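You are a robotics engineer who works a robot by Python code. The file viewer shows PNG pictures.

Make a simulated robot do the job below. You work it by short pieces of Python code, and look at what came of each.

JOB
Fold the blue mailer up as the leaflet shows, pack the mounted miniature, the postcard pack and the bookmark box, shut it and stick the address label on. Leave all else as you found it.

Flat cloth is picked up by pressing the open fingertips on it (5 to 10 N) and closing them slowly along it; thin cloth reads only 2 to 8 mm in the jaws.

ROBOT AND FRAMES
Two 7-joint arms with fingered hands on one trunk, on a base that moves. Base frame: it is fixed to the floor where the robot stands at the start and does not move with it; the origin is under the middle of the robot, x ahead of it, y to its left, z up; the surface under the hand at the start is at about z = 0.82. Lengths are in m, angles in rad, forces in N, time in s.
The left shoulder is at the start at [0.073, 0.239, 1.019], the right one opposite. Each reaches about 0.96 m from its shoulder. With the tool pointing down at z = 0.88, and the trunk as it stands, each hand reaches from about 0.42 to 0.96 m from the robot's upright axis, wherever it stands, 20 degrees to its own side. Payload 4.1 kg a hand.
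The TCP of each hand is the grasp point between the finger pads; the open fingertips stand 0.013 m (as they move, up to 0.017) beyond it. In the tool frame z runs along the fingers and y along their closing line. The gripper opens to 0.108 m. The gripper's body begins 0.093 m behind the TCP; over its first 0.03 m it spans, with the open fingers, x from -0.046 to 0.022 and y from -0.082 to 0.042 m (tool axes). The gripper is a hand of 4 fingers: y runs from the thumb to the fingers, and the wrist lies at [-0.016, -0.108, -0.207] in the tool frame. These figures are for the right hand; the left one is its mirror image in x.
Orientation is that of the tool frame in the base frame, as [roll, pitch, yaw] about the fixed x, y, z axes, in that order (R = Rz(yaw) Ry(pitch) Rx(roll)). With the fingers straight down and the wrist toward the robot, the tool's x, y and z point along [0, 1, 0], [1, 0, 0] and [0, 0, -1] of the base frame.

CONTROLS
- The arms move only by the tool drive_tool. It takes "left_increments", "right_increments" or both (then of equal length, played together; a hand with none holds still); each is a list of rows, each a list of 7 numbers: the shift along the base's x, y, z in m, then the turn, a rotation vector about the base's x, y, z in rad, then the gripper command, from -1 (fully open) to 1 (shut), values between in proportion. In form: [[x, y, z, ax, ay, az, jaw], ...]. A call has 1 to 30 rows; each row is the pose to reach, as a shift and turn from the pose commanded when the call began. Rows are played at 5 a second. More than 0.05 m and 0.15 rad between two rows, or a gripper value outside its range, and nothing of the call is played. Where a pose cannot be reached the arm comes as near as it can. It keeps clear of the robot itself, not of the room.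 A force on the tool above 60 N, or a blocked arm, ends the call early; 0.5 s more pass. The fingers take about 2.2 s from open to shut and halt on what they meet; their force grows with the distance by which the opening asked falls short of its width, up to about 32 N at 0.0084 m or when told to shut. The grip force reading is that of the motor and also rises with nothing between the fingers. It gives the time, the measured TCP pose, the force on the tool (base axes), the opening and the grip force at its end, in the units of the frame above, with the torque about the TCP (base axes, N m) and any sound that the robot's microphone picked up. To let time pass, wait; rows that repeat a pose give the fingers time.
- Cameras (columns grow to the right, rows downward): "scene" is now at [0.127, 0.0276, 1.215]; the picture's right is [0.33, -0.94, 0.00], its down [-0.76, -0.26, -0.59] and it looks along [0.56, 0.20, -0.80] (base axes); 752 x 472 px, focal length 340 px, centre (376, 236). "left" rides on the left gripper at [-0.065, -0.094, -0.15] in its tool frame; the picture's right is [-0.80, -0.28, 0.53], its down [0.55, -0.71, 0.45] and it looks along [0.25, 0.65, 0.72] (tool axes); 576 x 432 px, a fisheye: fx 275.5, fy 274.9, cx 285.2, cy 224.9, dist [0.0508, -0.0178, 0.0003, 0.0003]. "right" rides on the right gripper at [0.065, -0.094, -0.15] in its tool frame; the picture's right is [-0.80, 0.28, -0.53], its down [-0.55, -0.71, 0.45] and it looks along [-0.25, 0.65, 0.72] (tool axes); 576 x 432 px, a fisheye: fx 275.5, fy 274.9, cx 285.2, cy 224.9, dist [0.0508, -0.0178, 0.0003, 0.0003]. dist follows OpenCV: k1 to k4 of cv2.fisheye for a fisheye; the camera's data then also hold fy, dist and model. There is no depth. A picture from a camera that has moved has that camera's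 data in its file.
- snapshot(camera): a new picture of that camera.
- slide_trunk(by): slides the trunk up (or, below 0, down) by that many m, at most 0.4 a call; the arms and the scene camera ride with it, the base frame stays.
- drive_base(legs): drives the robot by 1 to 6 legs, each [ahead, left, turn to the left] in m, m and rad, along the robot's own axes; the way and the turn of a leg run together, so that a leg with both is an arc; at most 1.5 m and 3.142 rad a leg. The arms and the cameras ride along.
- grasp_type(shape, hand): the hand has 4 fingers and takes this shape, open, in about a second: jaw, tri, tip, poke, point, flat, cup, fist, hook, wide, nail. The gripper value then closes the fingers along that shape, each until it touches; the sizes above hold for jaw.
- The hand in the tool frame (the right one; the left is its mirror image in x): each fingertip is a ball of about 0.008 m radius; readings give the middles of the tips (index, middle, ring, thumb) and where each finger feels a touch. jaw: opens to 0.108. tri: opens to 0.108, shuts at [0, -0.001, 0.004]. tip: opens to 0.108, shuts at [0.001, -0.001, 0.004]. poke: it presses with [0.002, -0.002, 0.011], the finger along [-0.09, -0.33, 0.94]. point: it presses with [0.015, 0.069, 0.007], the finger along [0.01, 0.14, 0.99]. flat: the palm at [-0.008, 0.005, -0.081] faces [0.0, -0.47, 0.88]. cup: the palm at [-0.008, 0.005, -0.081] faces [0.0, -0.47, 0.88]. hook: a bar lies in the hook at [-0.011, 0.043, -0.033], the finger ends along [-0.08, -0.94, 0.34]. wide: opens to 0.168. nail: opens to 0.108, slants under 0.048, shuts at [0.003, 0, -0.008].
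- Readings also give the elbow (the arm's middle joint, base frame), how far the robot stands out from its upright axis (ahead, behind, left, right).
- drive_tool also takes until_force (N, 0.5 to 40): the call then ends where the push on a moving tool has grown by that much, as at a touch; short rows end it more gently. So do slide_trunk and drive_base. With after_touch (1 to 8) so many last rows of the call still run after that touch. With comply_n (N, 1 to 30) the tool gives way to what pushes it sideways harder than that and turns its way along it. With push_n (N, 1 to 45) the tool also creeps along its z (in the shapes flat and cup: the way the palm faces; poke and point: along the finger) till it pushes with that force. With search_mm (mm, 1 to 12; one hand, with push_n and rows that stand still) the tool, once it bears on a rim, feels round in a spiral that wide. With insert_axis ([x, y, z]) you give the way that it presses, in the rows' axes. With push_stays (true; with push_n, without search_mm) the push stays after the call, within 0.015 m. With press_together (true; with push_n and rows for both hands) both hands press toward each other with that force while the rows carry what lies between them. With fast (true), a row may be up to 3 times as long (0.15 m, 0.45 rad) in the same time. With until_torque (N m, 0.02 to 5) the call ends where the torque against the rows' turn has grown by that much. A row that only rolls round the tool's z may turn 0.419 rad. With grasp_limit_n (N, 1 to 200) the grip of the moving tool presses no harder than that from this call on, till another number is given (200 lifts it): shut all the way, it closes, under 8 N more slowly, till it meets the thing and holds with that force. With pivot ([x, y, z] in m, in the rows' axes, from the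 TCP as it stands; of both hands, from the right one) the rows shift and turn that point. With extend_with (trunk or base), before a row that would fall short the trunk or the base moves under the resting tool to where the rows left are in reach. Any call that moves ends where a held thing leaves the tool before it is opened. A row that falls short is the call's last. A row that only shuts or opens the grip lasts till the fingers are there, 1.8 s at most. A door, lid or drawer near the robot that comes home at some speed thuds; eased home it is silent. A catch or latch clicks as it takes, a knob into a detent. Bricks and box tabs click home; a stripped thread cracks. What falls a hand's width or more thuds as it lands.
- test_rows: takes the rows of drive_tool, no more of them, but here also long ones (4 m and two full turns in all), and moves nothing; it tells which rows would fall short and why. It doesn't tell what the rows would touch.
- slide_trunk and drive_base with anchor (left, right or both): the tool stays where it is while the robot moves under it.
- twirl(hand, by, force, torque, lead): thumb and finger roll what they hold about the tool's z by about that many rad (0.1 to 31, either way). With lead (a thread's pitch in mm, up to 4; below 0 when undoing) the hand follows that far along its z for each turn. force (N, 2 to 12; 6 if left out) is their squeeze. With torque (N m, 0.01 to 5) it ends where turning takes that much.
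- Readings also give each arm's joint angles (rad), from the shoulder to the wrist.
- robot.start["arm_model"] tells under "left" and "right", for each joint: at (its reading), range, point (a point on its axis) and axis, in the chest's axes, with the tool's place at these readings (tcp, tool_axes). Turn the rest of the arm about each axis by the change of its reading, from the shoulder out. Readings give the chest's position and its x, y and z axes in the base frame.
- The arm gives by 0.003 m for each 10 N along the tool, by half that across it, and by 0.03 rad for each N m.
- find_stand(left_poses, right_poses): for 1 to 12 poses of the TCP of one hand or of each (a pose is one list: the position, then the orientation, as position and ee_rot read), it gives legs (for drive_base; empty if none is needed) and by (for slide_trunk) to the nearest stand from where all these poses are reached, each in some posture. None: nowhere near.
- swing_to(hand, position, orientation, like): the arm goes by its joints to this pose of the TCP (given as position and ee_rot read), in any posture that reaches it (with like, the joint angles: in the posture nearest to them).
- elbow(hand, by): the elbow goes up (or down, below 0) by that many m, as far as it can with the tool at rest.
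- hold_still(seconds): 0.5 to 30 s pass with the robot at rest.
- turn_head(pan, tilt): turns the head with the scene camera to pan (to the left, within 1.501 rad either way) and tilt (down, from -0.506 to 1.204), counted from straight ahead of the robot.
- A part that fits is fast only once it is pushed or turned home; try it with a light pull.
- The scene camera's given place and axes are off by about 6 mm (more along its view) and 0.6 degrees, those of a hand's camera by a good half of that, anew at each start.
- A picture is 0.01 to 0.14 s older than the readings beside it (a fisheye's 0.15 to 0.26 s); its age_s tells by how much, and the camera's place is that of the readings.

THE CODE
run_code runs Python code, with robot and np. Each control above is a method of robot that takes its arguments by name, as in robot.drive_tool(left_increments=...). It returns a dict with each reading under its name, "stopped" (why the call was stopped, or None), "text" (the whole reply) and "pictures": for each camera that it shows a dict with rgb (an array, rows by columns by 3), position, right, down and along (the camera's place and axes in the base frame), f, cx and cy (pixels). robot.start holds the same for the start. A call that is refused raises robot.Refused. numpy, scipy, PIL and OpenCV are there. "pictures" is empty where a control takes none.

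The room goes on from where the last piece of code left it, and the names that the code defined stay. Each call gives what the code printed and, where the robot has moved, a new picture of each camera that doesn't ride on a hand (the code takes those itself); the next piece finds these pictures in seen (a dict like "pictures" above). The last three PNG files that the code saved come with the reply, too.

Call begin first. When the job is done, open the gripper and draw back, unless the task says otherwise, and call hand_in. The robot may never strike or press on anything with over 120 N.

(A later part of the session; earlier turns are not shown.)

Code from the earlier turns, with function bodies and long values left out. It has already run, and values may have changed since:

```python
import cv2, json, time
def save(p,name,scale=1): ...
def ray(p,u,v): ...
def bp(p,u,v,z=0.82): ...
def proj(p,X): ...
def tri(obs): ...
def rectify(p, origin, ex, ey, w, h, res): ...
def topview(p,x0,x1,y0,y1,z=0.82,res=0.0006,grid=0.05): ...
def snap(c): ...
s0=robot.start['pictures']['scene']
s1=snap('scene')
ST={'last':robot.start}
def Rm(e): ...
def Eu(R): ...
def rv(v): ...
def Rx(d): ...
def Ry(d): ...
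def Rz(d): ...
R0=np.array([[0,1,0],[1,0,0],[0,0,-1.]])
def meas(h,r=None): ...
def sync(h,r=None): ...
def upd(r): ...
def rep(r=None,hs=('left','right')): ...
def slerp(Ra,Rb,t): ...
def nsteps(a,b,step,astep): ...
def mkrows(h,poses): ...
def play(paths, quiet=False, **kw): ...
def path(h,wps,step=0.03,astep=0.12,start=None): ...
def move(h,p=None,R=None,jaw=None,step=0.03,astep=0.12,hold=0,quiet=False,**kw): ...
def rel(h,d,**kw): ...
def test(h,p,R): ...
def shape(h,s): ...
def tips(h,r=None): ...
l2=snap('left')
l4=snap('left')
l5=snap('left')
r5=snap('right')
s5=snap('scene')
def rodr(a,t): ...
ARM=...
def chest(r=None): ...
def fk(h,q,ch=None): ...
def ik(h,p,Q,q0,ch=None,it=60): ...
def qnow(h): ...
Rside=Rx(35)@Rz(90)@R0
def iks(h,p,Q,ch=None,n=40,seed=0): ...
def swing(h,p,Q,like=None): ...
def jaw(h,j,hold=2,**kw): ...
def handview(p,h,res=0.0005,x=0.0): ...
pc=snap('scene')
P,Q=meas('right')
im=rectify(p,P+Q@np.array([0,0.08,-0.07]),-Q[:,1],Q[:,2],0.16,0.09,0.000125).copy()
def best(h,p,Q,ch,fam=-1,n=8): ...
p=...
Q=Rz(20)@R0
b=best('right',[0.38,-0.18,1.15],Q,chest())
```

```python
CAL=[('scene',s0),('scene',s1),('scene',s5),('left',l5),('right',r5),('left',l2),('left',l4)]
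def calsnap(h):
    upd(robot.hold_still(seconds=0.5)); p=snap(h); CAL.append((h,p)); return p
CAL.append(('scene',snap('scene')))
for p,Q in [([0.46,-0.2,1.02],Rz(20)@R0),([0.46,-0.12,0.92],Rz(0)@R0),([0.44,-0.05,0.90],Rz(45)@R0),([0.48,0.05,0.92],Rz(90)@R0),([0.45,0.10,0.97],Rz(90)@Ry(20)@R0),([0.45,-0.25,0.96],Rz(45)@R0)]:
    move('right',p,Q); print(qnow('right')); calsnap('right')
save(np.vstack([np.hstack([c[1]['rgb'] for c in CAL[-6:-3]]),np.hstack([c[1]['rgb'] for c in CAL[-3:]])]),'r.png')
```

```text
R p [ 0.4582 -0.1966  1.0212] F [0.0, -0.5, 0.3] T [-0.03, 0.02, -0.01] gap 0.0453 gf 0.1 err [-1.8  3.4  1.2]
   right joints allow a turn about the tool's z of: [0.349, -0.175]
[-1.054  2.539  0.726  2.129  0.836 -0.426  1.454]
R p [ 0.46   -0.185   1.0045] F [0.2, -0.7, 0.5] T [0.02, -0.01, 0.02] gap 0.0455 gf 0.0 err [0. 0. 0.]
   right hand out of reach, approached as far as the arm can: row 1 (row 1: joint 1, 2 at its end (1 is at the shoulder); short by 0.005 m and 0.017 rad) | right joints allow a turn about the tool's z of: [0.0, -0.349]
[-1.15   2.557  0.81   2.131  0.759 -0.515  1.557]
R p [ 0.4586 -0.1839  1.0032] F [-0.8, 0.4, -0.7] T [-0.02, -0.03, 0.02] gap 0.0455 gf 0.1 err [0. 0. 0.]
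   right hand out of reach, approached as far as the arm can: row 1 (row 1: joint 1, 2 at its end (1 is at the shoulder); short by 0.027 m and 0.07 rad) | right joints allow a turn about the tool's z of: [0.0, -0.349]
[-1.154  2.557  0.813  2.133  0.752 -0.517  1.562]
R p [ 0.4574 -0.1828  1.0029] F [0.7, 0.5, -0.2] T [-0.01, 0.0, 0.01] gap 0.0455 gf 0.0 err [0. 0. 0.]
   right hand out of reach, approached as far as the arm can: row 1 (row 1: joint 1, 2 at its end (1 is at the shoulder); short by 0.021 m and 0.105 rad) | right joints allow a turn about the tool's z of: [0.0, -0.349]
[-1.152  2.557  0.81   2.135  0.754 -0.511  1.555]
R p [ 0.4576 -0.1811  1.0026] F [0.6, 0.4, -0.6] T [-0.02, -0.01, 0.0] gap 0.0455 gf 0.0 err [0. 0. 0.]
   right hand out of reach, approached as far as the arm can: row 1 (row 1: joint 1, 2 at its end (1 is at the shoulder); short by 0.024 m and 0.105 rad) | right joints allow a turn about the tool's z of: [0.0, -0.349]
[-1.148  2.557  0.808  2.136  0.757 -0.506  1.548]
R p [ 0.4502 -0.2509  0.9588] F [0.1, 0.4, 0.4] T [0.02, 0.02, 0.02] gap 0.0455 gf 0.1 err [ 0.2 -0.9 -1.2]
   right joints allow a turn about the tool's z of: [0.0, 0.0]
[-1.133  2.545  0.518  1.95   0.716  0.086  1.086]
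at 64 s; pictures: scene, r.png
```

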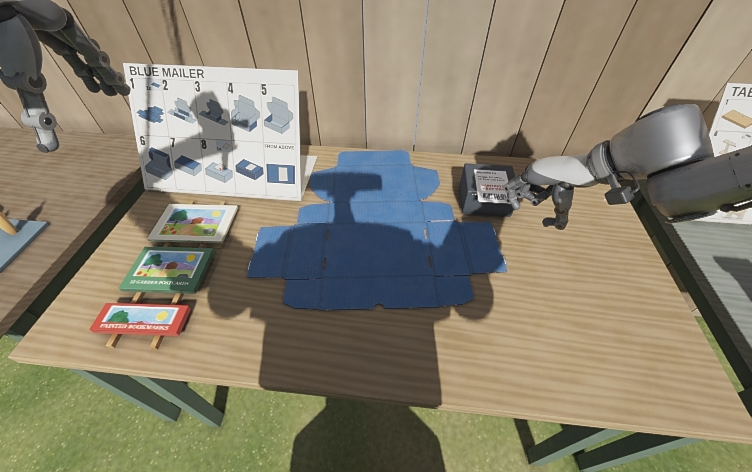

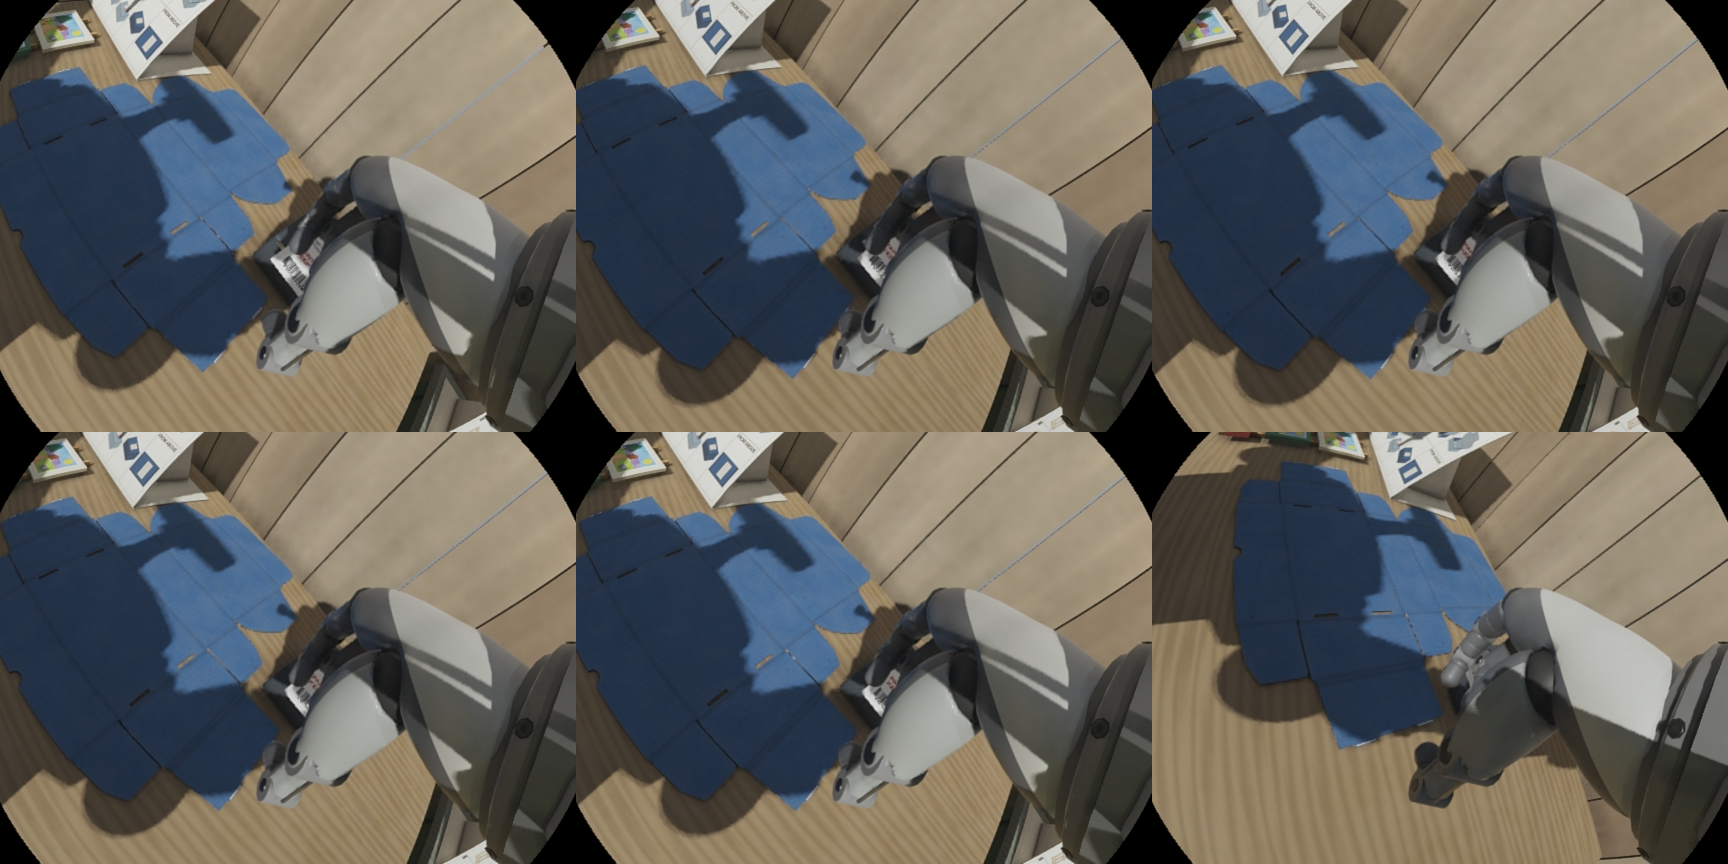

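```python
for p,Q in [([0.44,0.33,1.05],Rz(-10)@R0),([0.46,0.22,0.92],Rz(0)@R0),([0.44,0.15,0.90],Rz(-45)@R0),([0.48,0.05,0.92],Rz(-90)@R0),([0.45,0.02,0.97],Rz(-90)@Ry(20)@R0),([0.45,0.33,0.96],Rz(-45)@R0)]:
    move('left',p,Q); print(qnow('left')); calsnap('left')
save(np.vstack([np.hstack([c[1]['rgb'] for c in CAL[-6:-3]]),np.hstack([c[1]['rgb'] for c in CAL[-3:]])]),'r.png')
for pan,tilt in [(0.4,1.1),(-0.4,1.1),(0,1.05)]:
    upd(robot.turn_head(pan=pan,tilt=tilt)); CAL.append(('scene',snap('scene')))
```

```text
L p [0.439  0.3292 1.047 ] F [-0.6, -0.2, 0.7] T [0.0, 0.03, -0.03] gap 0.1078 gf 0.0 err [-1.  -0.8 -3. ]
   left joints allow a turn about the tool's z of: [0.349, -0.873]
[-0.993  2.374  0.74   2.227  0.929 -0.59   1.428]
L p [0.4469 0.2797 0.9925] F [0.4, -0.1, 0.4] T [0.0, 0.03, 0.0] gap 0.1078 gf 0.0 err [0. 0. 0.]
   left hand out of reach, approached as far as the arm can: row 3 (row 3: joint 1, 2 at its end (1 is at the shoulder); short by 0.01 m and 0.017 rad) | left joints allow a turn about the tool's z of: [0.524, 0.0]
[-1.171  2.548  0.791  2.187  0.658 -0.663  1.803]
L p [0.4469 0.2801 0.9925] F [-0.5, 0.1, 0.7] T [-0.01, -0.03, 0.01] gap 0.1078 gf 0.0 err [0. 0. 0.]
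   left hand out of reach, approached as far as the arm can: row 1 (row 1: joint 1, 2 at its end (1 is at the shoulder); short by 0.024 m and 0.105 rad) | left joints allow a turn about the tool's z of: [0.524, 0.0]
[-1.173  2.546  0.789  2.187  0.653 -0.656  1.796]
L p [0.446  0.2759 0.991 ] F [0.5, -0.4, 0.1] T [0.0, -0.03, 0.04] gap 0.1078 gf 0.0 err [0. 0. 0.]
   left hand out of reach, approached as far as the arm can: row 1 (row 1: joint 1, 2 at its end (1 is at the shoulder); short by 0.016 m and 0.087 rad) | left joints allow a turn about the tool's z of: [0.524, 0.0]
[-1.173  2.548  0.789  2.182  0.651 -0.637  1.785]
L p [0.4462 0.2758 0.991 ] F [-0.4, 1.4, 0.3] T [-0.01, 0.0, 0.0] gap 0.1078 gf 0.1 err [0. 0. 0.]
   left hand out of reach, approached as far as the arm can: row 1 (row 1: joint 1, 2 at its end (1 is at the shoulder); short by 0.017 m and 0.105 rad) | left joints allow a turn about the tool's z of: [0.524, 0.0]
[-1.171  2.55   0.787  2.182  0.651 -0.627  1.775]
L p [0.4496 0.3282 0.9616] F [0.4, 0.2, 0.3] T [-0.01, -0.01, 0.01] gap 0.1078 gf 0.0 err [-0.4 -1.8  1.6]
   left joints allow a turn about the tool's z of: [0.0, 0.0]
[-1.147  2.536  0.531  1.93   0.527  0.087  1.269]
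at 77 s; pictures: scene, r.png
```

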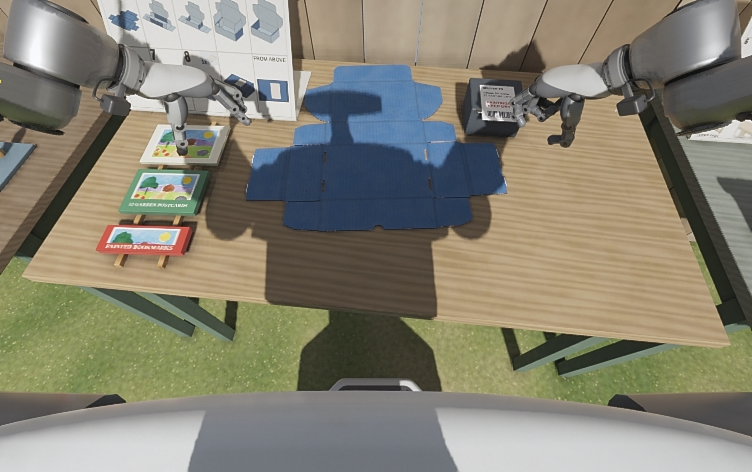

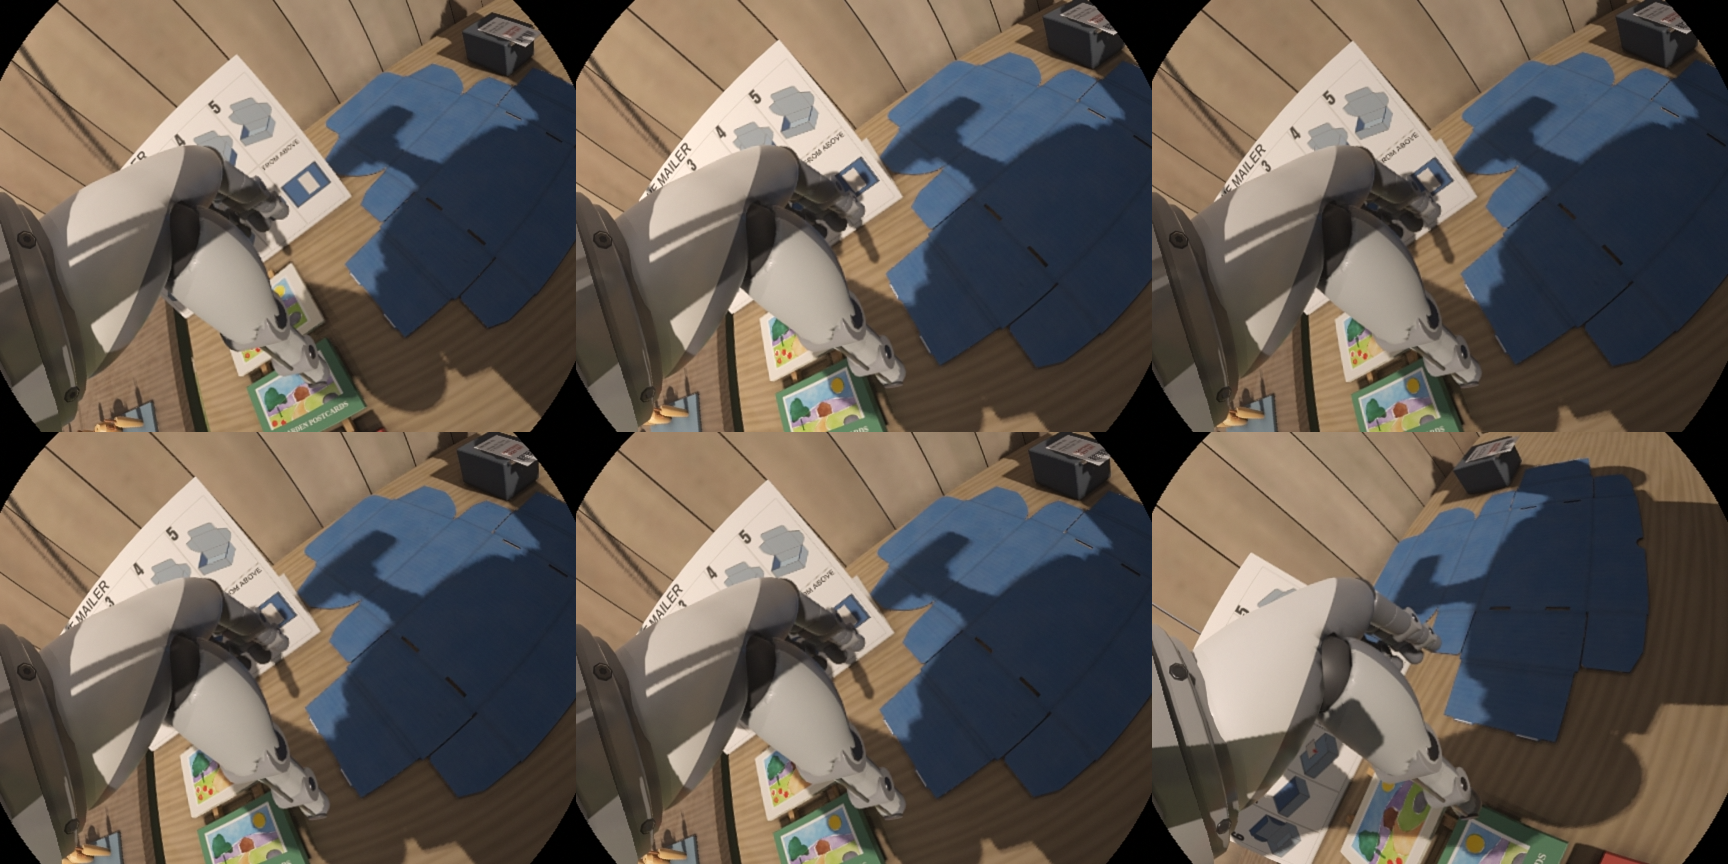

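```python
class Short(Exception): pass
_play=play
def play(paths,quiet=False,ok_short=False,**kw):
    r=_play(paths,quiet=quiet,**kw)
    if 'out of reach' in r['text'] and not ok_short:
        if quiet: rep(r,list(paths))
        raise Short('fell short')
    return r
for h in ['left','right']:
    s=1 if h=='left' else -1
    move(h,[0.45,0.04+s*0.29,1.0],Rz(-s*20)@R0,quiet=True)
    print(qnow(h),ST['last'][h+'_elbow'])
    for k in range(2):
        r=upd(robot.elbow(hand=h,by=-0.12)); rep(r,[h]); print(qnow(h),r[h+'_elbow'])
```

```text
[-1.047  2.473  0.585  2.108  0.648 -0.314  1.532] [0.1257, 0.5414, 1.4117]
L p [0.4503 0.3273 1.0005] F [-0.1, -0.7, -0.4] T [-0.01, -0.02, -0.02] gap 0.1078 gf 0.0 err [ 0.3 -2.7  0.5]
   left hand out of reach, approached as far as the arm can: row 1
[-1.103  2.436  0.684  2.121  0.754 -0.37   1.401] [0.1199, 0.5513, 1.3955]
L p [0.4502 0.3271 1.0004] F [0.3, 0.1, 0.4] T [0.0, 0.02, -0.01] gap 0.1078 gf 0.0 err [ 0.2 -2.9  0.4]
   left hand out of reach, approached as far as the arm can: row 1
[-1.145  2.421  0.74   2.122  0.782 -0.398  1.36 ] [0.1184, 0.5566, 1.3933]
[-1.121  2.431  0.696  2.114  0.764 -0.375  1.382] [0.12, -0.4722, 1.3953]
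R p [ 0.4507 -0.2518  0.9985] F [0.4, -1.1, 0.4] T [-0.02, 0.0, -0.01] gap 0.0455 gf 0.0 err [ 0.7 -1.8 -1.5]
   right hand out of reach, approached as far as the arm can: row 1
[-1.136  2.423  0.726  2.117  0.789 -0.391  1.349] [0.1229, -0.4772, 1.3911]
R p [ 0.4508 -0.2519  0.9987] F [-0.8, 1.0, 0.2] T [0.0, -0.01, -0.02] gap 0.0455 gf 0.1 err [ 0.8 -1.9 -1.3]
   right hand out of reach, approached as far as the arm can: row 1
[-1.136  2.423  0.726  2.117  0.789 -0.391  1.351] [0.1229, -0.4772, 1.3911]
at 82 s; pictures: scene
```

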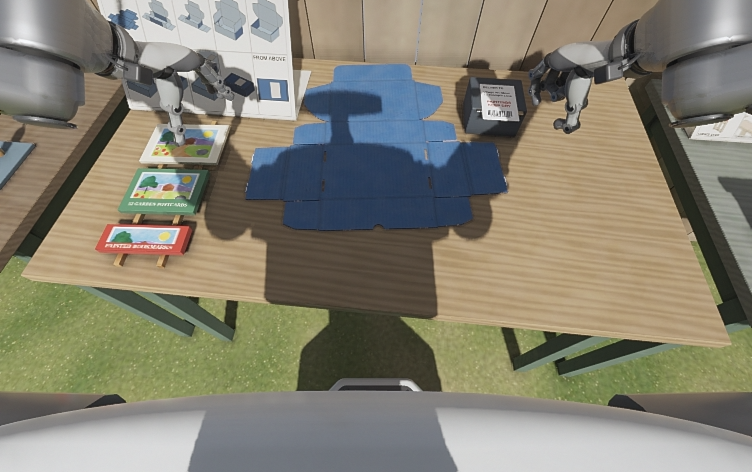

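```python
for h in ['right']:
    s=1 if h=='left' else -1
    for p in [[0.45,0.04+s*0.25,1.10],[0.45,0.04+s*0.1,0.85]]:
      print(p)
      for a in iks(h,p,Rz(-s*20)@R0,n=60):
        if a[1][5]<0: print(round(a[0],2),a[1],a[2])
```

```text
[0.45, -0.21, 1.1]
0.25 [ 0.7576  0.9162 -0.295   2.2592  1.0491 -1.7369  0.68  ] [ 0.1868 -0.4661  1.0874]
0.25 [ 0.7666  0.9524 -0.3236  2.2612  1.0654 -1.7     0.6987] [ 0.1835 -0.4741  1.0976]
0.25 [ 0.8012  1.0523 -0.4122  2.2667  1.1059 -1.5941  0.7479] [ 0.1742 -0.4939  1.1284]
0.23 [ 1.0232  1.32   -0.7906  2.284   1.1856 -1.2688  0.8764] [ 0.149  -0.5273  1.231 ]
0.22 [ 1.1555  1.389  -0.9754  2.2903  1.1972 -1.1606  0.916 ] [ 0.1421 -0.5296  1.2664]
0.22 [ 2.0681  1.4302 -2.1488  2.2905  1.1373 -0.669   1.1314] [ 0.1235 -0.4907  1.4197]
0.22 [ 1.8676  1.4665 -1.8876  2.2968  1.1664 -0.7806  1.0718] [ 0.1257 -0.5061  1.3873]
0.22 [ 1.3676  1.4497 -1.2536  2.2969  1.1993 -1.0297  0.9651] [ 0.1349 -0.5269  1.3091]
0.21 [ 1.7523  1.4754 -1.741   2.2991  1.1774 -0.8379  1.0452] [ 0.1272 -0.5126  1.3699]
0.16 [ 0.7392  0.8074 -0.2166  2.2529  0.9948 -1.8444  0.62  ] [ 0.1966 -0.4395  1.0591]
0.1 [ 2.2928  1.3395 -2.4667  2.2764  1.0649 -0.5001  1.2503] [ 0.1226 -0.4615  1.4639]
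0.06 [ 0.7316  0.7019 -0.1485  2.2459  0.9329 -1.9431  0.555 ] [ 0.2059 -0.4105  1.0357]
0.06 [ 2.0924 -0.3392  2.0345  1.9186 -1.1554 -1.5429 -1.5038] [0.2387 0.0484 1.3331]
0.05 [ 0.7313  0.6873 -0.1395  2.2453  0.9235 -1.9563  0.5456] [ 0.2072 -0.4062  1.0328]
0.05 [ 0.7311  0.6826 -0.1365  2.2447  0.9206 -1.9605  0.5421] [ 0.2076 -0.4049  1.0319]
0.04 [ 0.7312  0.6804 -0.1353  2.2446  0.919  -1.9627  0.5408] [ 0.2078 -0.4042  1.0315]
0.04 [ 0.7311  0.6719 -0.1302  2.2439  0.9134 -1.9703  0.535 ] [ 0.2085 -0.4017  1.0298]
0.03 [-1.1175  2.3759  1.1018  2.1628  1.2835 -0.6906  1.0135] [ 0.107  -0.482   1.4015]
0.03 [ 2.3995 -0.0563  2.5315  1.8911 -1.3795 -1.1142 -1.6501] [ 0.2123 -0.0052  1.4622]
0.03 [ 2.0293 -0.3687  1.9434  1.9238 -1.119  -1.6052 -1.4733] [0.2421 0.0508 1.3117]
0.03 [ 0.7311  0.6653 -0.1262  2.2432  0.909  -1.976   0.5304] [ 0.2091 -0.3997  1.0286]
0.03 [-0.7224  2.5356  0.5796  2.1772  1.2717 -0.392   1.1596] [ 0.1022 -0.4278  1.4728]
0.03 [-0.7228  2.5356  0.5804  2.1767  1.2726 -0.3924  1.1585] [ 0.1023 -0.4278  1.4727]
0.03 [ 2.3366  1.3114 -2.5356  2.2719  1.0364 -0.4561  1.2905] [ 0.1227 -0.4529  1.4743]
0.03 [-0.7224  2.5356  0.5798  2.1768  1.2722 -0.3921  1.1591] [ 0.1022 -0.4278  1.4728]
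0.03 [-0.7226  2.5356  0.5801  2.1767  1.2726 -0.3921  1.1586] [ 0.1022 -0.4278  1.4727]
[0.45, -0.060000000000000005, 0.85]
0.47 [ 0.4935  0.489  -0.7367  2.0412  0.3342 -1.4661  0.6819] [ 0.1424 -0.3449  0.9278]
0.46 [ 0.4121  0.323  -0.5835  2.0201  0.2488 -1.5426  0.4859] [ 0.1179 -0.2931  0.8933]
0.45 [ 0.4012  0.2951 -0.5601  2.0168  0.2335 -1.553   0.4539] [ 0.1141 -0.2839  0.8889]
0.45 [ 0.6572  0.6925 -0.9881  2.0645  0.4175 -1.3295  0.9509] [ 0.1808 -0.3986  0.9946]
0.45 [ 0.3954  0.2786 -0.5466  2.0143  0.2239 -1.5588  0.4349] [ 0.1121 -0.2784  0.8866]
0.45 [ 1.3835  0.8947 -1.9419  2.0669  0.367  -0.8774  1.7414] [ 0.2786 -0.3998  1.2223]
0.44 [ 1.3558  0.8992 -1.906   2.0689  0.3771 -0.8933  1.7089] [ 0.2759 -0.4034  1.2146]
0.44 [ 1.3528  0.8996 -1.9021  2.0691  0.3781 -0.895   1.7055] [ 0.2757 -0.4038  1.2138]
0.44 [ 1.3119  0.9048 -1.849   2.0719  0.3911 -0.9184  1.6596] [ 0.2715 -0.4086  1.2024]
0.44 [ 0.3881  0.2574 -0.5293  2.0114  0.2118 -1.5659  0.4107] [ 0.1095 -0.2713  0.8837]
0.44 [ 1.294   0.9063 -1.8259  2.0729  0.3965 -0.9286  1.6399] [ 0.2697 -0.4105  1.1974]
0.44 [ 0.3847  0.2485 -0.5223  2.0108  0.2062 -1.569   0.4001] [ 0.1082 -0.2683  0.8825]
0.44 [ 0.858   0.8281 -1.2621  2.0774  0.4497 -1.188   1.1913] [ 0.2159 -0.4234  1.0666]
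0.43 [ 1.1627  0.9069 -1.6569  2.0785  0.4271 -1.0036  1.5023] [ 0.2556 -0.4214  1.1603]
0.43 [ 0.9269  0.857  -1.3525  2.0793  0.4508 -1.144   1.2639] [ 0.226  -0.4262  1.0891]
0.42 [ 0.362   0.1698 -0.4599  1.9994  0.16   -1.5915  0.3111] [ 0.0995 -0.2414  0.8741]
0.33 [ 0.3205 -0.0741 -0.2729  1.9651  0.0043 -1.6302  0.0365] [ 0.0786 -0.1558  0.8659]
0.3 [ 0.3189 -0.0985 -0.2538  1.9615 -0.012  -1.6314  0.009 ] [ 0.0771 -0.1472  0.8665]
0.19 [ 0.3175 -0.2142 -0.1604  1.9451 -0.0902 -1.631  -0.1209] [ 0.0713 -0.1067  0.8728]
0.12 [ 0.3227 -0.2864 -0.0983  1.9351 -0.1396 -1.6254 -0.202 ] [ 0.0689 -0.0819  0.8796]
0.08 [ 0.3266 -0.3175 -0.0702  1.931  -0.1612 -1.6218 -0.237 ] [ 0.0681 -0.0713  0.8832]
0.07 [ 1.7874  0.695  -2.4957  1.9985  0.0758 -0.6352  2.4123] [ 0.3106 -0.3025  1.3336]
0.06 [ 0.3296 -0.3368 -0.0523  1.9284 -0.1744 -1.6191 -0.2586] [ 0.0678 -0.0648  0.8856]
0.06 [ 0.3309 -0.3452 -0.0445  1.9277 -0.1799 -1.6181 -0.2679] [ 0.0676 -0.062   0.8867]
0.03 [ 0.3352 -0.3675 -0.0231  1.9245 -0.1955 -1.6144 -0.2932] [ 0.0673 -0.0545  0.8898]
0.03 [ 0.3353 -0.3687 -0.022   1.9244 -0.1964 -1.6142 -0.2943] [ 0.0673 -0.0541  0.89  ]
0.03 [ 0.3355 -0.3693 -0.0214  1.9241 -0.1968 -1.614  -0.2952] [ 0.0673 -0.0539  0.8901]
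at 82 s; pictures: none, as the robot has not moved
```

```python
for h in ['right','left']:
    s=1 if h=='left' else -1
    move(h,[0.42,0.04+s*0.26,1.14],Rz(-s*20)@R0,quiet=True)
    try: swing(h,[0.45,0.04+s*0.25,1.12],Rz(-s*20)@R0,[1.0232,1.32,-0.7906,2.284,1.1856,-1.2688,0.8764])
    except robot.Refused as e: print(e)
```

```text
R p [ 0.4497 -0.2093  1.1203] F [-0.6, -0.8, 0.1] T [0.01, 0.0, -0.01] gap 0.0455 gf 0.0 err [0. 0. 0.]
[ 1.018  1.323 -0.738  2.288  1.218 -1.302  0.867]
L p [0.4503 0.289  1.1216] F [-0.6, 1.2, 0.3] T [-0.01, 0.02, 0.02] gap 0.1078 gf 0.0 err [0. 0. 0.]
[ 1.011  1.318 -0.737  2.29   1.211 -1.306  0.864]
at 92 s; pictures: scene
```

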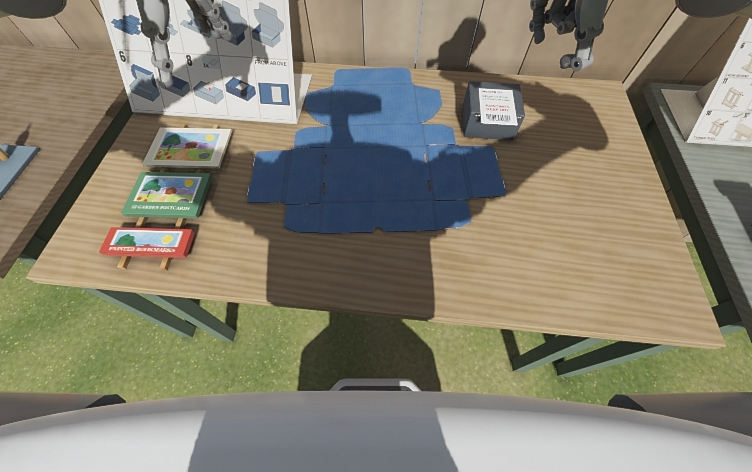

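```python
CAL=[c for i,c in enumerate(CAL) if i not in (10,11,12,16,17,18)]
n0=len(CAL)
for p,Q in [([0.46,-0.12,0.92],Rz(0)@R0),([0.44,-0.05,0.90],Rz(45)@R0),([0.48,0.02,0.92],Rz(90)@R0),([0.45,0.02,0.95],Rz(90)@Ry(20)@R0),([0.42,-0.25,1.0],Rz(45)@R0)]:
    move('right',p,Q); print(qnow('right'),ST['last']['right_elbow']); calsnap('right')
for p,Q in [([0.46,0.20,0.92],Rz(0)@R0),([0.44,0.15,0.90],Rz(-45)@R0),([0.48,0.08,0.92],Rz(-90)@R0),([0.45,0.08,0.95],Rz(-90)@Ry(20)@R0),([0.42,0.33,1.0],Rz(-45)@R0)]:
    move('left',p,Q); print(qnow('left'),ST['last']['left_elbow']); calsnap('left')
save(np.vstack([np.hstack([c[1]['rgb'] for c in CAL[n0:n0+4]]),np.hstack([c[1]['rgb'] for c in CAL[n0+5:n0+9]])]),'r.png',0.8)
```

```text
R p [ 0.4624 -0.1164  0.921 ] F [0.5, -0.7, 0.6] T [0.01, -0.02, 0.01] gap 0.0455 gf 0.0 err [2.4 3.6 1. ]
   right joints allow a turn about the tool's z of: [1.571, -4.363]
[ 0.826  0.881 -1.075  2.183  0.496 -1.491  1.368] [0.2062, -0.44, 1.0853]
R p [ 0.4408 -0.0492  0.8983] F [-0.1, -0.5, -0.2] T [0.03, 0.0, 0.02] gap 0.0455 gf 0.1 err [ 0.8  0.8 -1.7]
   right joints allow a turn about the tool's z of: [2.094, -3.665]
[ 0.904  0.92  -1.183  2.138  0.756 -0.99   0.702] [0.2138, -0.4426, 1.1107]
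R p [0.4795 0.0172 0.9194] F [-0.5, 0.3, 0.3] T [0.02, 0.01, 0.0] gap 0.0455 gf 0.2 err [-0.5 -2.8 -0.6]
   right joints allow a turn about the tool's z of: [2.967, -2.793]
[ 1.204  0.752 -1.223  1.745  1.653 -0.922 -0.469] [0.2896, -0.3645, 1.1719]
R p [0.4495 0.0194 0.9492] F [-0.6, 0.0, 0.0] T [-0.01, 0.0, 0.02] gap 0.0455 gf 0.1 err [-0.5 -0.6 -0.8]
   right joints allow a turn about the tool's z of: [2.967, -2.793]
[ 1.408  0.693 -1.368  1.831  1.553 -1.148 -0.173] [0.3145, -0.3229, 1.2267]
R p [ 0.4196 -0.2509  1.0045] F [0.1, 0.4, -1.1] T [0.0, -0.02, 0.0] gap 0.0456 gf 0.0 err [-0.4 -0.9  4.5]
   right joints allow a turn about the tool's z of: [2.443, -3.491]
[ 1.079  1.543 -1.218  2.258  1.377 -0.689  0.272] [0.0879, -0.5533, 1.2811]
L p [0.4591 0.2015 0.9183] F [-0.1, -1.1, 0.0] T [0.01, 0.01, 0.03] gap 0.1078 gf 0.1 err [-0.9  1.5 -1.7]
   left joints allow a turn about the tool's z of: [4.363, -1.396]
[ 0.82   0.89  -1.079  2.19   0.492 -1.489  1.377] [0.2026, 0.5253, 1.0842]
L p [0.4407 0.1531 0.8992] F [0.1, 0.2, -0.3] T [-0.02, -0.01, -0.01] gap 0.1078 gf 0.0 err [ 0.7  3.1 -0.8]
   left joints allow a turn about the tool's z of: [3.665, -2.094]
[ 0.911  0.979 -1.196  2.149  0.782 -0.949  0.693] [0.2094, 0.5405, 1.1236]
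L p [0.4792 0.0801 0.9168] F [0.1, -0.5, -0.2] T [-0.02, 0.02, 0.0] gap 0.1078 gf 0.1 err [-0.8  0.1 -3.2]
   left joints allow a turn about the tool's z of: [2.793, -2.967]
[ 1.203  0.798 -1.234  1.759  1.688 -0.906 -0.496] [0.2837, 0.4552, 1.176]
L p [0.4489 0.0811 0.9484] F [0.0, -0.1, 0.6] T [-0.02, -0.04, 0.0] gap 0.1078 gf 0.0 err [-1.1  1.1 -1.6]
   left joints allow a turn about the tool's z of: [2.793, -2.967]
[ 1.396  0.735 -1.375  1.848  1.562 -1.138 -0.192] [0.309, 0.4182, 1.233]
L p [0.4205 0.3278 0.9972] F [1.0, 0.6, -0.2] T [0.02, 0.03, -0.01] gap 0.1078 gf 0.0 err [ 0.5 -2.2 -2.8]
   left joints allow a turn about the tool's z of: [3.491, -2.443]
[ 1.094  1.536 -1.255  2.258  1.349 -0.675  0.298] [0.093, 0.6279, 1.2805]
at 116 s; pictures: scene, r.png
```

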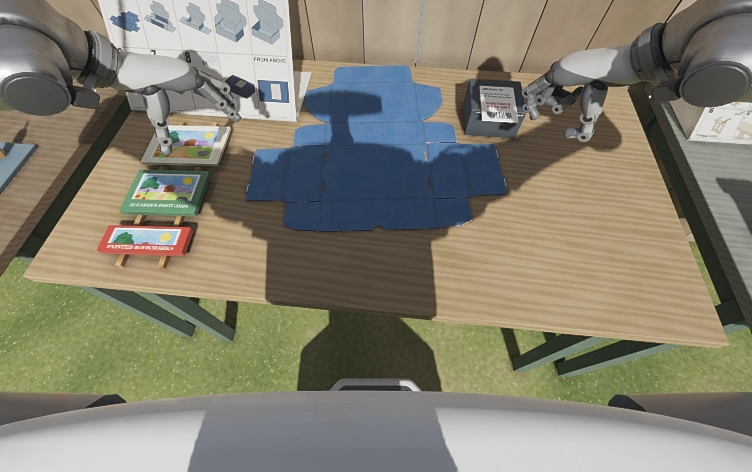

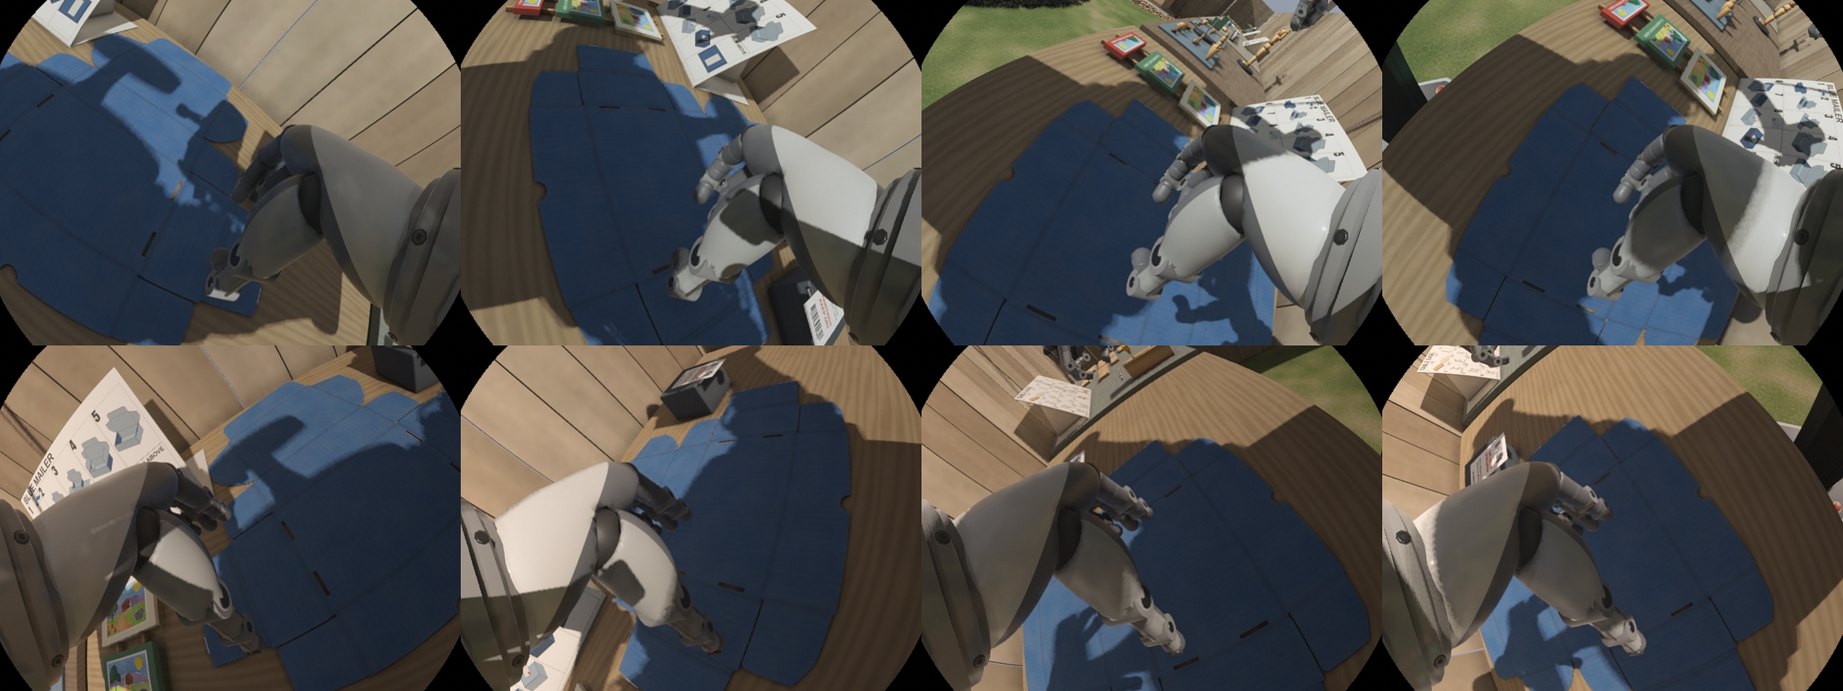

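```python
from scipy import ndimage as ndi
from scipy.optimize import least_squares
from scipy.spatial import cKDTree
def rays(p,uv):
    uv=np.atleast_2d(uv); 
    if p.get('model')=='fisheye':
        xd=(uv[:,0]-p['cx'])/p['f']; yd=(uv[:,1]-p['cy'])/p['fy']; td=np.hypot(xd,yd); k=p['dist']; th=td.copy()
        for _ in range(12):
            th-=(th*(1+k[0]*th**2+k[1]*th**4+k[2]*th**6+k[3]*th**8)-td)/(1+3*k[0]*th**2+5*k[1]*th**4+7*k[2]*th**6+9*k[3]*th**8)
        s=np.sin(th)/np.maximum(td,1e-9); d=np.stack([xd*s,yd*s,np.cos(th)],1)
    else:
        d=np.stack([(uv[:,0]-p['cx'])/p['f'],(uv[:,1]-p['cy'])/p['f'],np.ones(len(uv))],1); d/=np.linalg.norm(d,axis=1)[:,None]
    return d
def camR(p): return np.array([p['right'],p['down'],p['along']]).T
def blue_edges(p):
    im=cv2.GaussianBlur(p['rgb'].astype(np.float32),(0,0),0.7)
    b=(im[...,2]-im[...,0])/(im[...,2]+im[...,0]+8)
    m=(b>0.17); lab,n=ndi.label(m); sz=ndi.sum(m,lab,range(1,n+1)); m=np.isin(lab,1+np.where(sz>1500)[0])
    m=ndi.binary_fill_holes(m)
    sd=ndi.gaussian_filter(m.astype(np.float32),1.5); gy,gx=np.gradient(sd)
    cs,_=cv2.findContours(m.astype(np.uint8),cv2.RETR_EXTERNAL,cv2.CHAIN_APPROX_NONE); out=[]
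    if not cs: return np.zeros((0,2))
    c=np.vstack([c[:,0] for c in cs]); nrm=-np.stack([gx[c[:,1],c[:,0]],gy[c[:,1],c[:,0]]],1); nrm/=np.linalg.norm(nrm,axis=1)[:,None]+1e-9
    ts=np.linspace(-4,4,33); S=c[:,None,:]+nrm[:,None,:]*ts[None,:,None]
    d=im[...,2]-im[...,0]
    v=ndi.map_coordinates(d,[S[...,1],S[...,0]],order=1,mode='nearest'); vb=ndi.map_coordinates(b,[S[...,1],S[...,0]],order=1,mode='nearest')
    ok=(vb[:,-1]<-0.13)&(vb[:,0]>0.2)
    mid=(v[:,0]+v[:,-1])/2; t=(v>mid[:,None]).sum(1)*0.25-4.125
    return (c+nrm*t[:,None])[ok]
OFF={k:np.zeros(6) for k in ['scene','left','right']}
def corr(name,p,o=None):
    o=OFF[name] if o is None else o
    C=camR(p); C2=C@rv(o[3:]); q=dict(p); q['position']=np.array(p['position'])+C@o[:3]; q['right'],q['down'],q['along']=C2.T; return q
ED=[(n,p,rays(p,blue_edges(p))) for n,p in CAL]
def onplane(n,p,d,z,o=None):
    q=corr(n,p,o); D=d@camR(q).T; t=(z-q['position'][2])/D[:,2]; return (q['position']+D*t[:,None])[:,:2],t,D
def plotedges(z,name='top.png',poly=None):
    im=np.full((1200,1240,3),255,np.uint8); col={'scene':(0,0,0),'left':(255,0,0),'right':(0,160,0)}
    for n,p,d in ED:
        if len(d)==0: continue
        P,t,_=onplane(n,p,d,z)
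        for x,y in P:
            u=int((0.35-y)/0.0005);v=int((0.9-x)/0.0005)
            if 0<=u<1240 and 0<=v<1200: im[v,u]=col[n]
    if poly is not None: cv2.polylines(im,[np.stack([(0.35-poly[:,1])/0.0005,(0.9-poly[:,0])/0.0005],1).astype(np.int32)],True,(0,0,255),1)
    save(im,name)
plotedges(0.822); print([(n,len(d)) for n,p,d in ED])
```

```text
[('scene', 1013), ('scene', 639), ('scene', 1008), ('left', 616), ('right', 648), ('left', 0), ('left', 436), ('scene', 675), ('right', 725), ('right', 715), ('right', 720), ('left', 662), ('left', 739), ('left', 772), ('scene', 737), ('scene', 718), ('scene', 701), ('right', 600), ('right', 583), ('right', 426), ('right', 513), ('right', 641), ('left', 680), ('left', 838), ('left', 553), ('left', 663), ('left', 689)]
at 116 s; pictures: top.png
```

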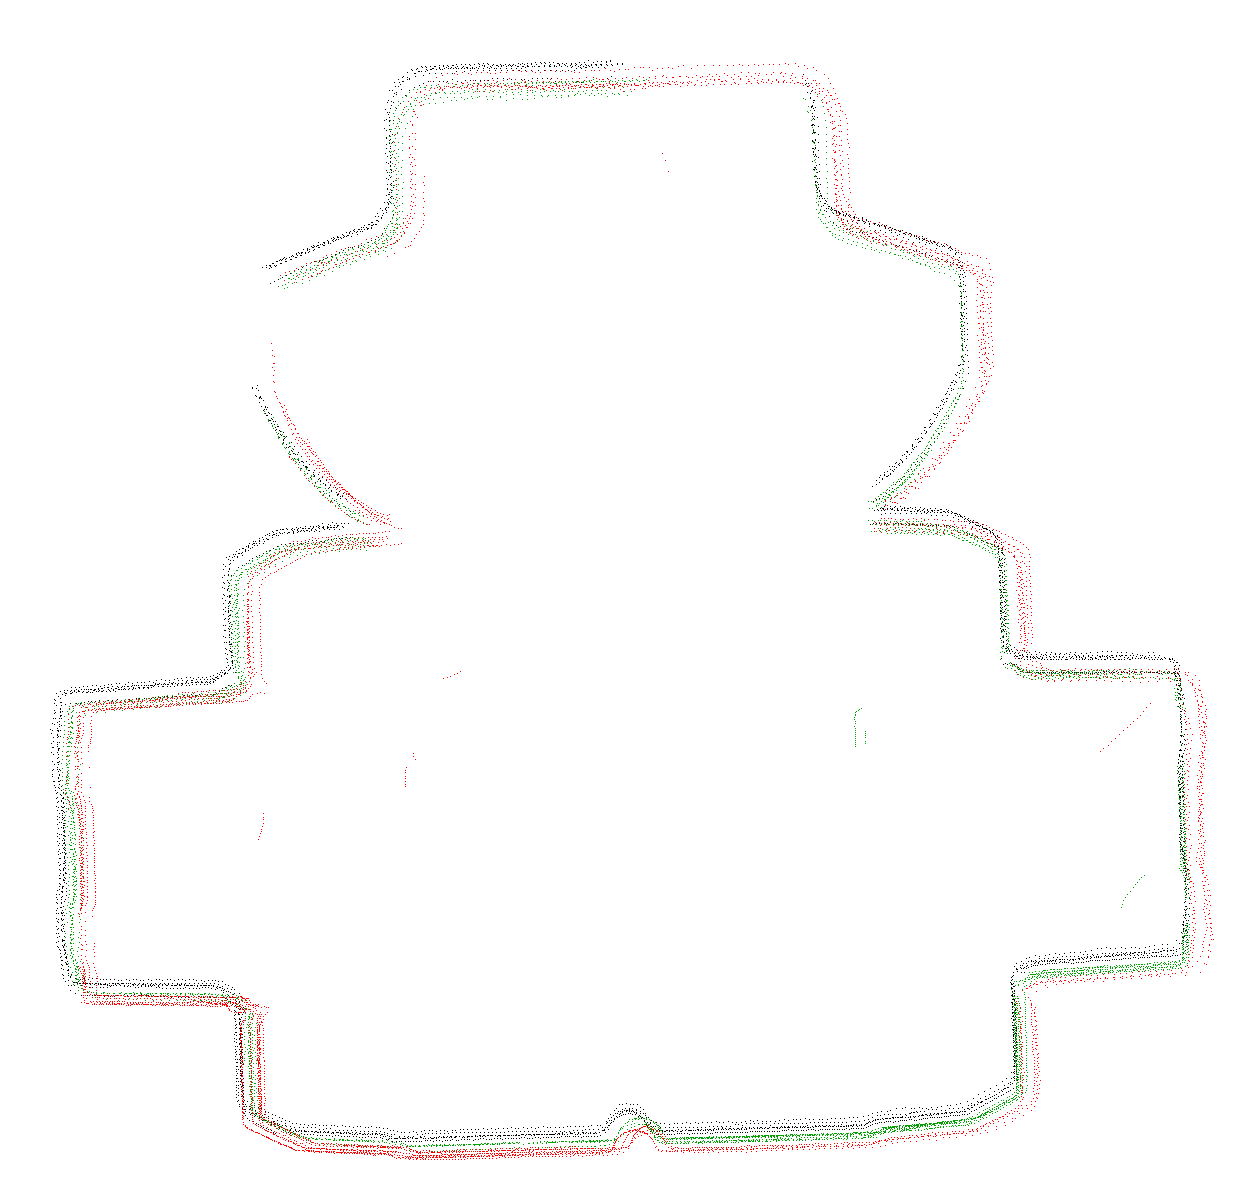

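```python
# half outline in box frame (X fwd, Y left), left half
half0=np.array([[-0.158,0.012],[-0.158,0.120],[-0.155,0.122],[-0.153,0.167],[-0.140,0.195],[-0.081,0.195],[-0.079,0.2],[-0.073,0.28],[0.073,0.28],[0.079,0.2],[0.081,0.195],[0.140,0.195],[0.153,0.167],[0.155,0.122],[0.160,0.116],[0.185,0.150],[0.228,0.177],[0.283,0.177],[0.306,0.116],[0.310,0.108],[0.358,0.106],[0.370,0.095]])
def polyw(half,pose):
    P=np.vstack([half,half[::-1]*[1,-1]]); c,s=np.cos(pose[2]),np.sin(pose[2]); return P@np.array([[c,s],[-s,c]])+pose[:2]
def pdist(P,poly):
    A=poly;B=np.roll(poly,-1,0);E=B-A;L=(E**2).sum(1)+1e-12
    t=np.clip(((P[:,None,:]-A)*E).sum(2)/L,0,1); D=P[:,None,:]-(A+t[...,None]*E); d=np.linalg.norm(D,axis=2); i=d.argmin(1); k=np.arange(len(P))
    sg=np.sign(E[i,0]*D[k,i,1]-E[i,1]*D[k,i,0]); return d[k,i]*sg
EDs=[(n,p,d[::4]) for n,p,d in ED if len(d)]
names=['scene','left','right']
def res(x):
    off={n:x[6*i:6*i+6] for i,n in enumerate(names)}; pose=x[18:21]; z=x[21]; half=x[22:].reshape(-1,2); poly=polyw(half,pose); out=[]
    for n,p,d in EDs:
        P,t,D=onplane(n,p,d,z,off[n]); out.append(pdist(P,poly)/(t/300/np.sqrt(np.abs(D[:,2])))/0.7)
    out.append(x[:18]/np.tile([0.005]*3+[0.008]*3,3)*2); out.append((half-half0).ravel()/0.003)
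    return np.concatenate(out)
x0=np.r_[np.zeros(18),0.485,0.037,0.025,0.822,half0.ravel()]
t=time.time(); sol=least_squares(res,x0,loss='soft_l1',x_scale=0.003,max_nfev=25); x=sol.x; print(time.time()-t,np.median(np.abs(sol.fun)))
for i,n in enumerate(names): OFF[n]=x[6*i:6*i+6].copy(); print(n,OFF[n][:3]*1000,np.degrees(OFF[n][3:]))
print(x[18:22]); half=x[22:].reshape(-1,2); print(half)
plotedges(x[21],poly=polyw(half,x[18:21]))
```

```text
24.80282473564148 0.4448537966223691
scene [5.382  1.6327 5.1367] [-0.0586 -0.18   -0.0492]
left [-3.0516  2.4499  5.6497] [-0.0815 -0.166  -0.1273]
right [ 1.0009 -1.8865  2.1425] [ 0.0746  0.0419 -0.1004]
[0.4818 0.0366 0.0304 0.8237]
[[-0.1495  0.0046]
 [-0.1508  0.1212]
 [-0.1487  0.1126]
 [-0.1449  0.1665]
 [-0.1323  0.1916]
 [-0.0778  0.1913]
 [-0.0727  0.1998]
 [-0.0694  0.2765]
 [ 0.0736  0.2764]
 [ 0.078   0.1941]
 [ 0.01    0.1826]
 [ 0.1359  0.1927]
 [ 0.1498  0.1653]
 [ 0.1535  0.0967]
 [ 0.1566  0.1181]
 [ 0.178   0.1475]
 [ 0.2201  0.175 ]
 [ 0.2774  0.1749]
 [ 0.3003  0.1112]
 [ 0.3107  0.105 ]
 [ 0.3588  0.1047]
 [ 0.3748  0.0933]]
at 116 s; pictures: top.png
```

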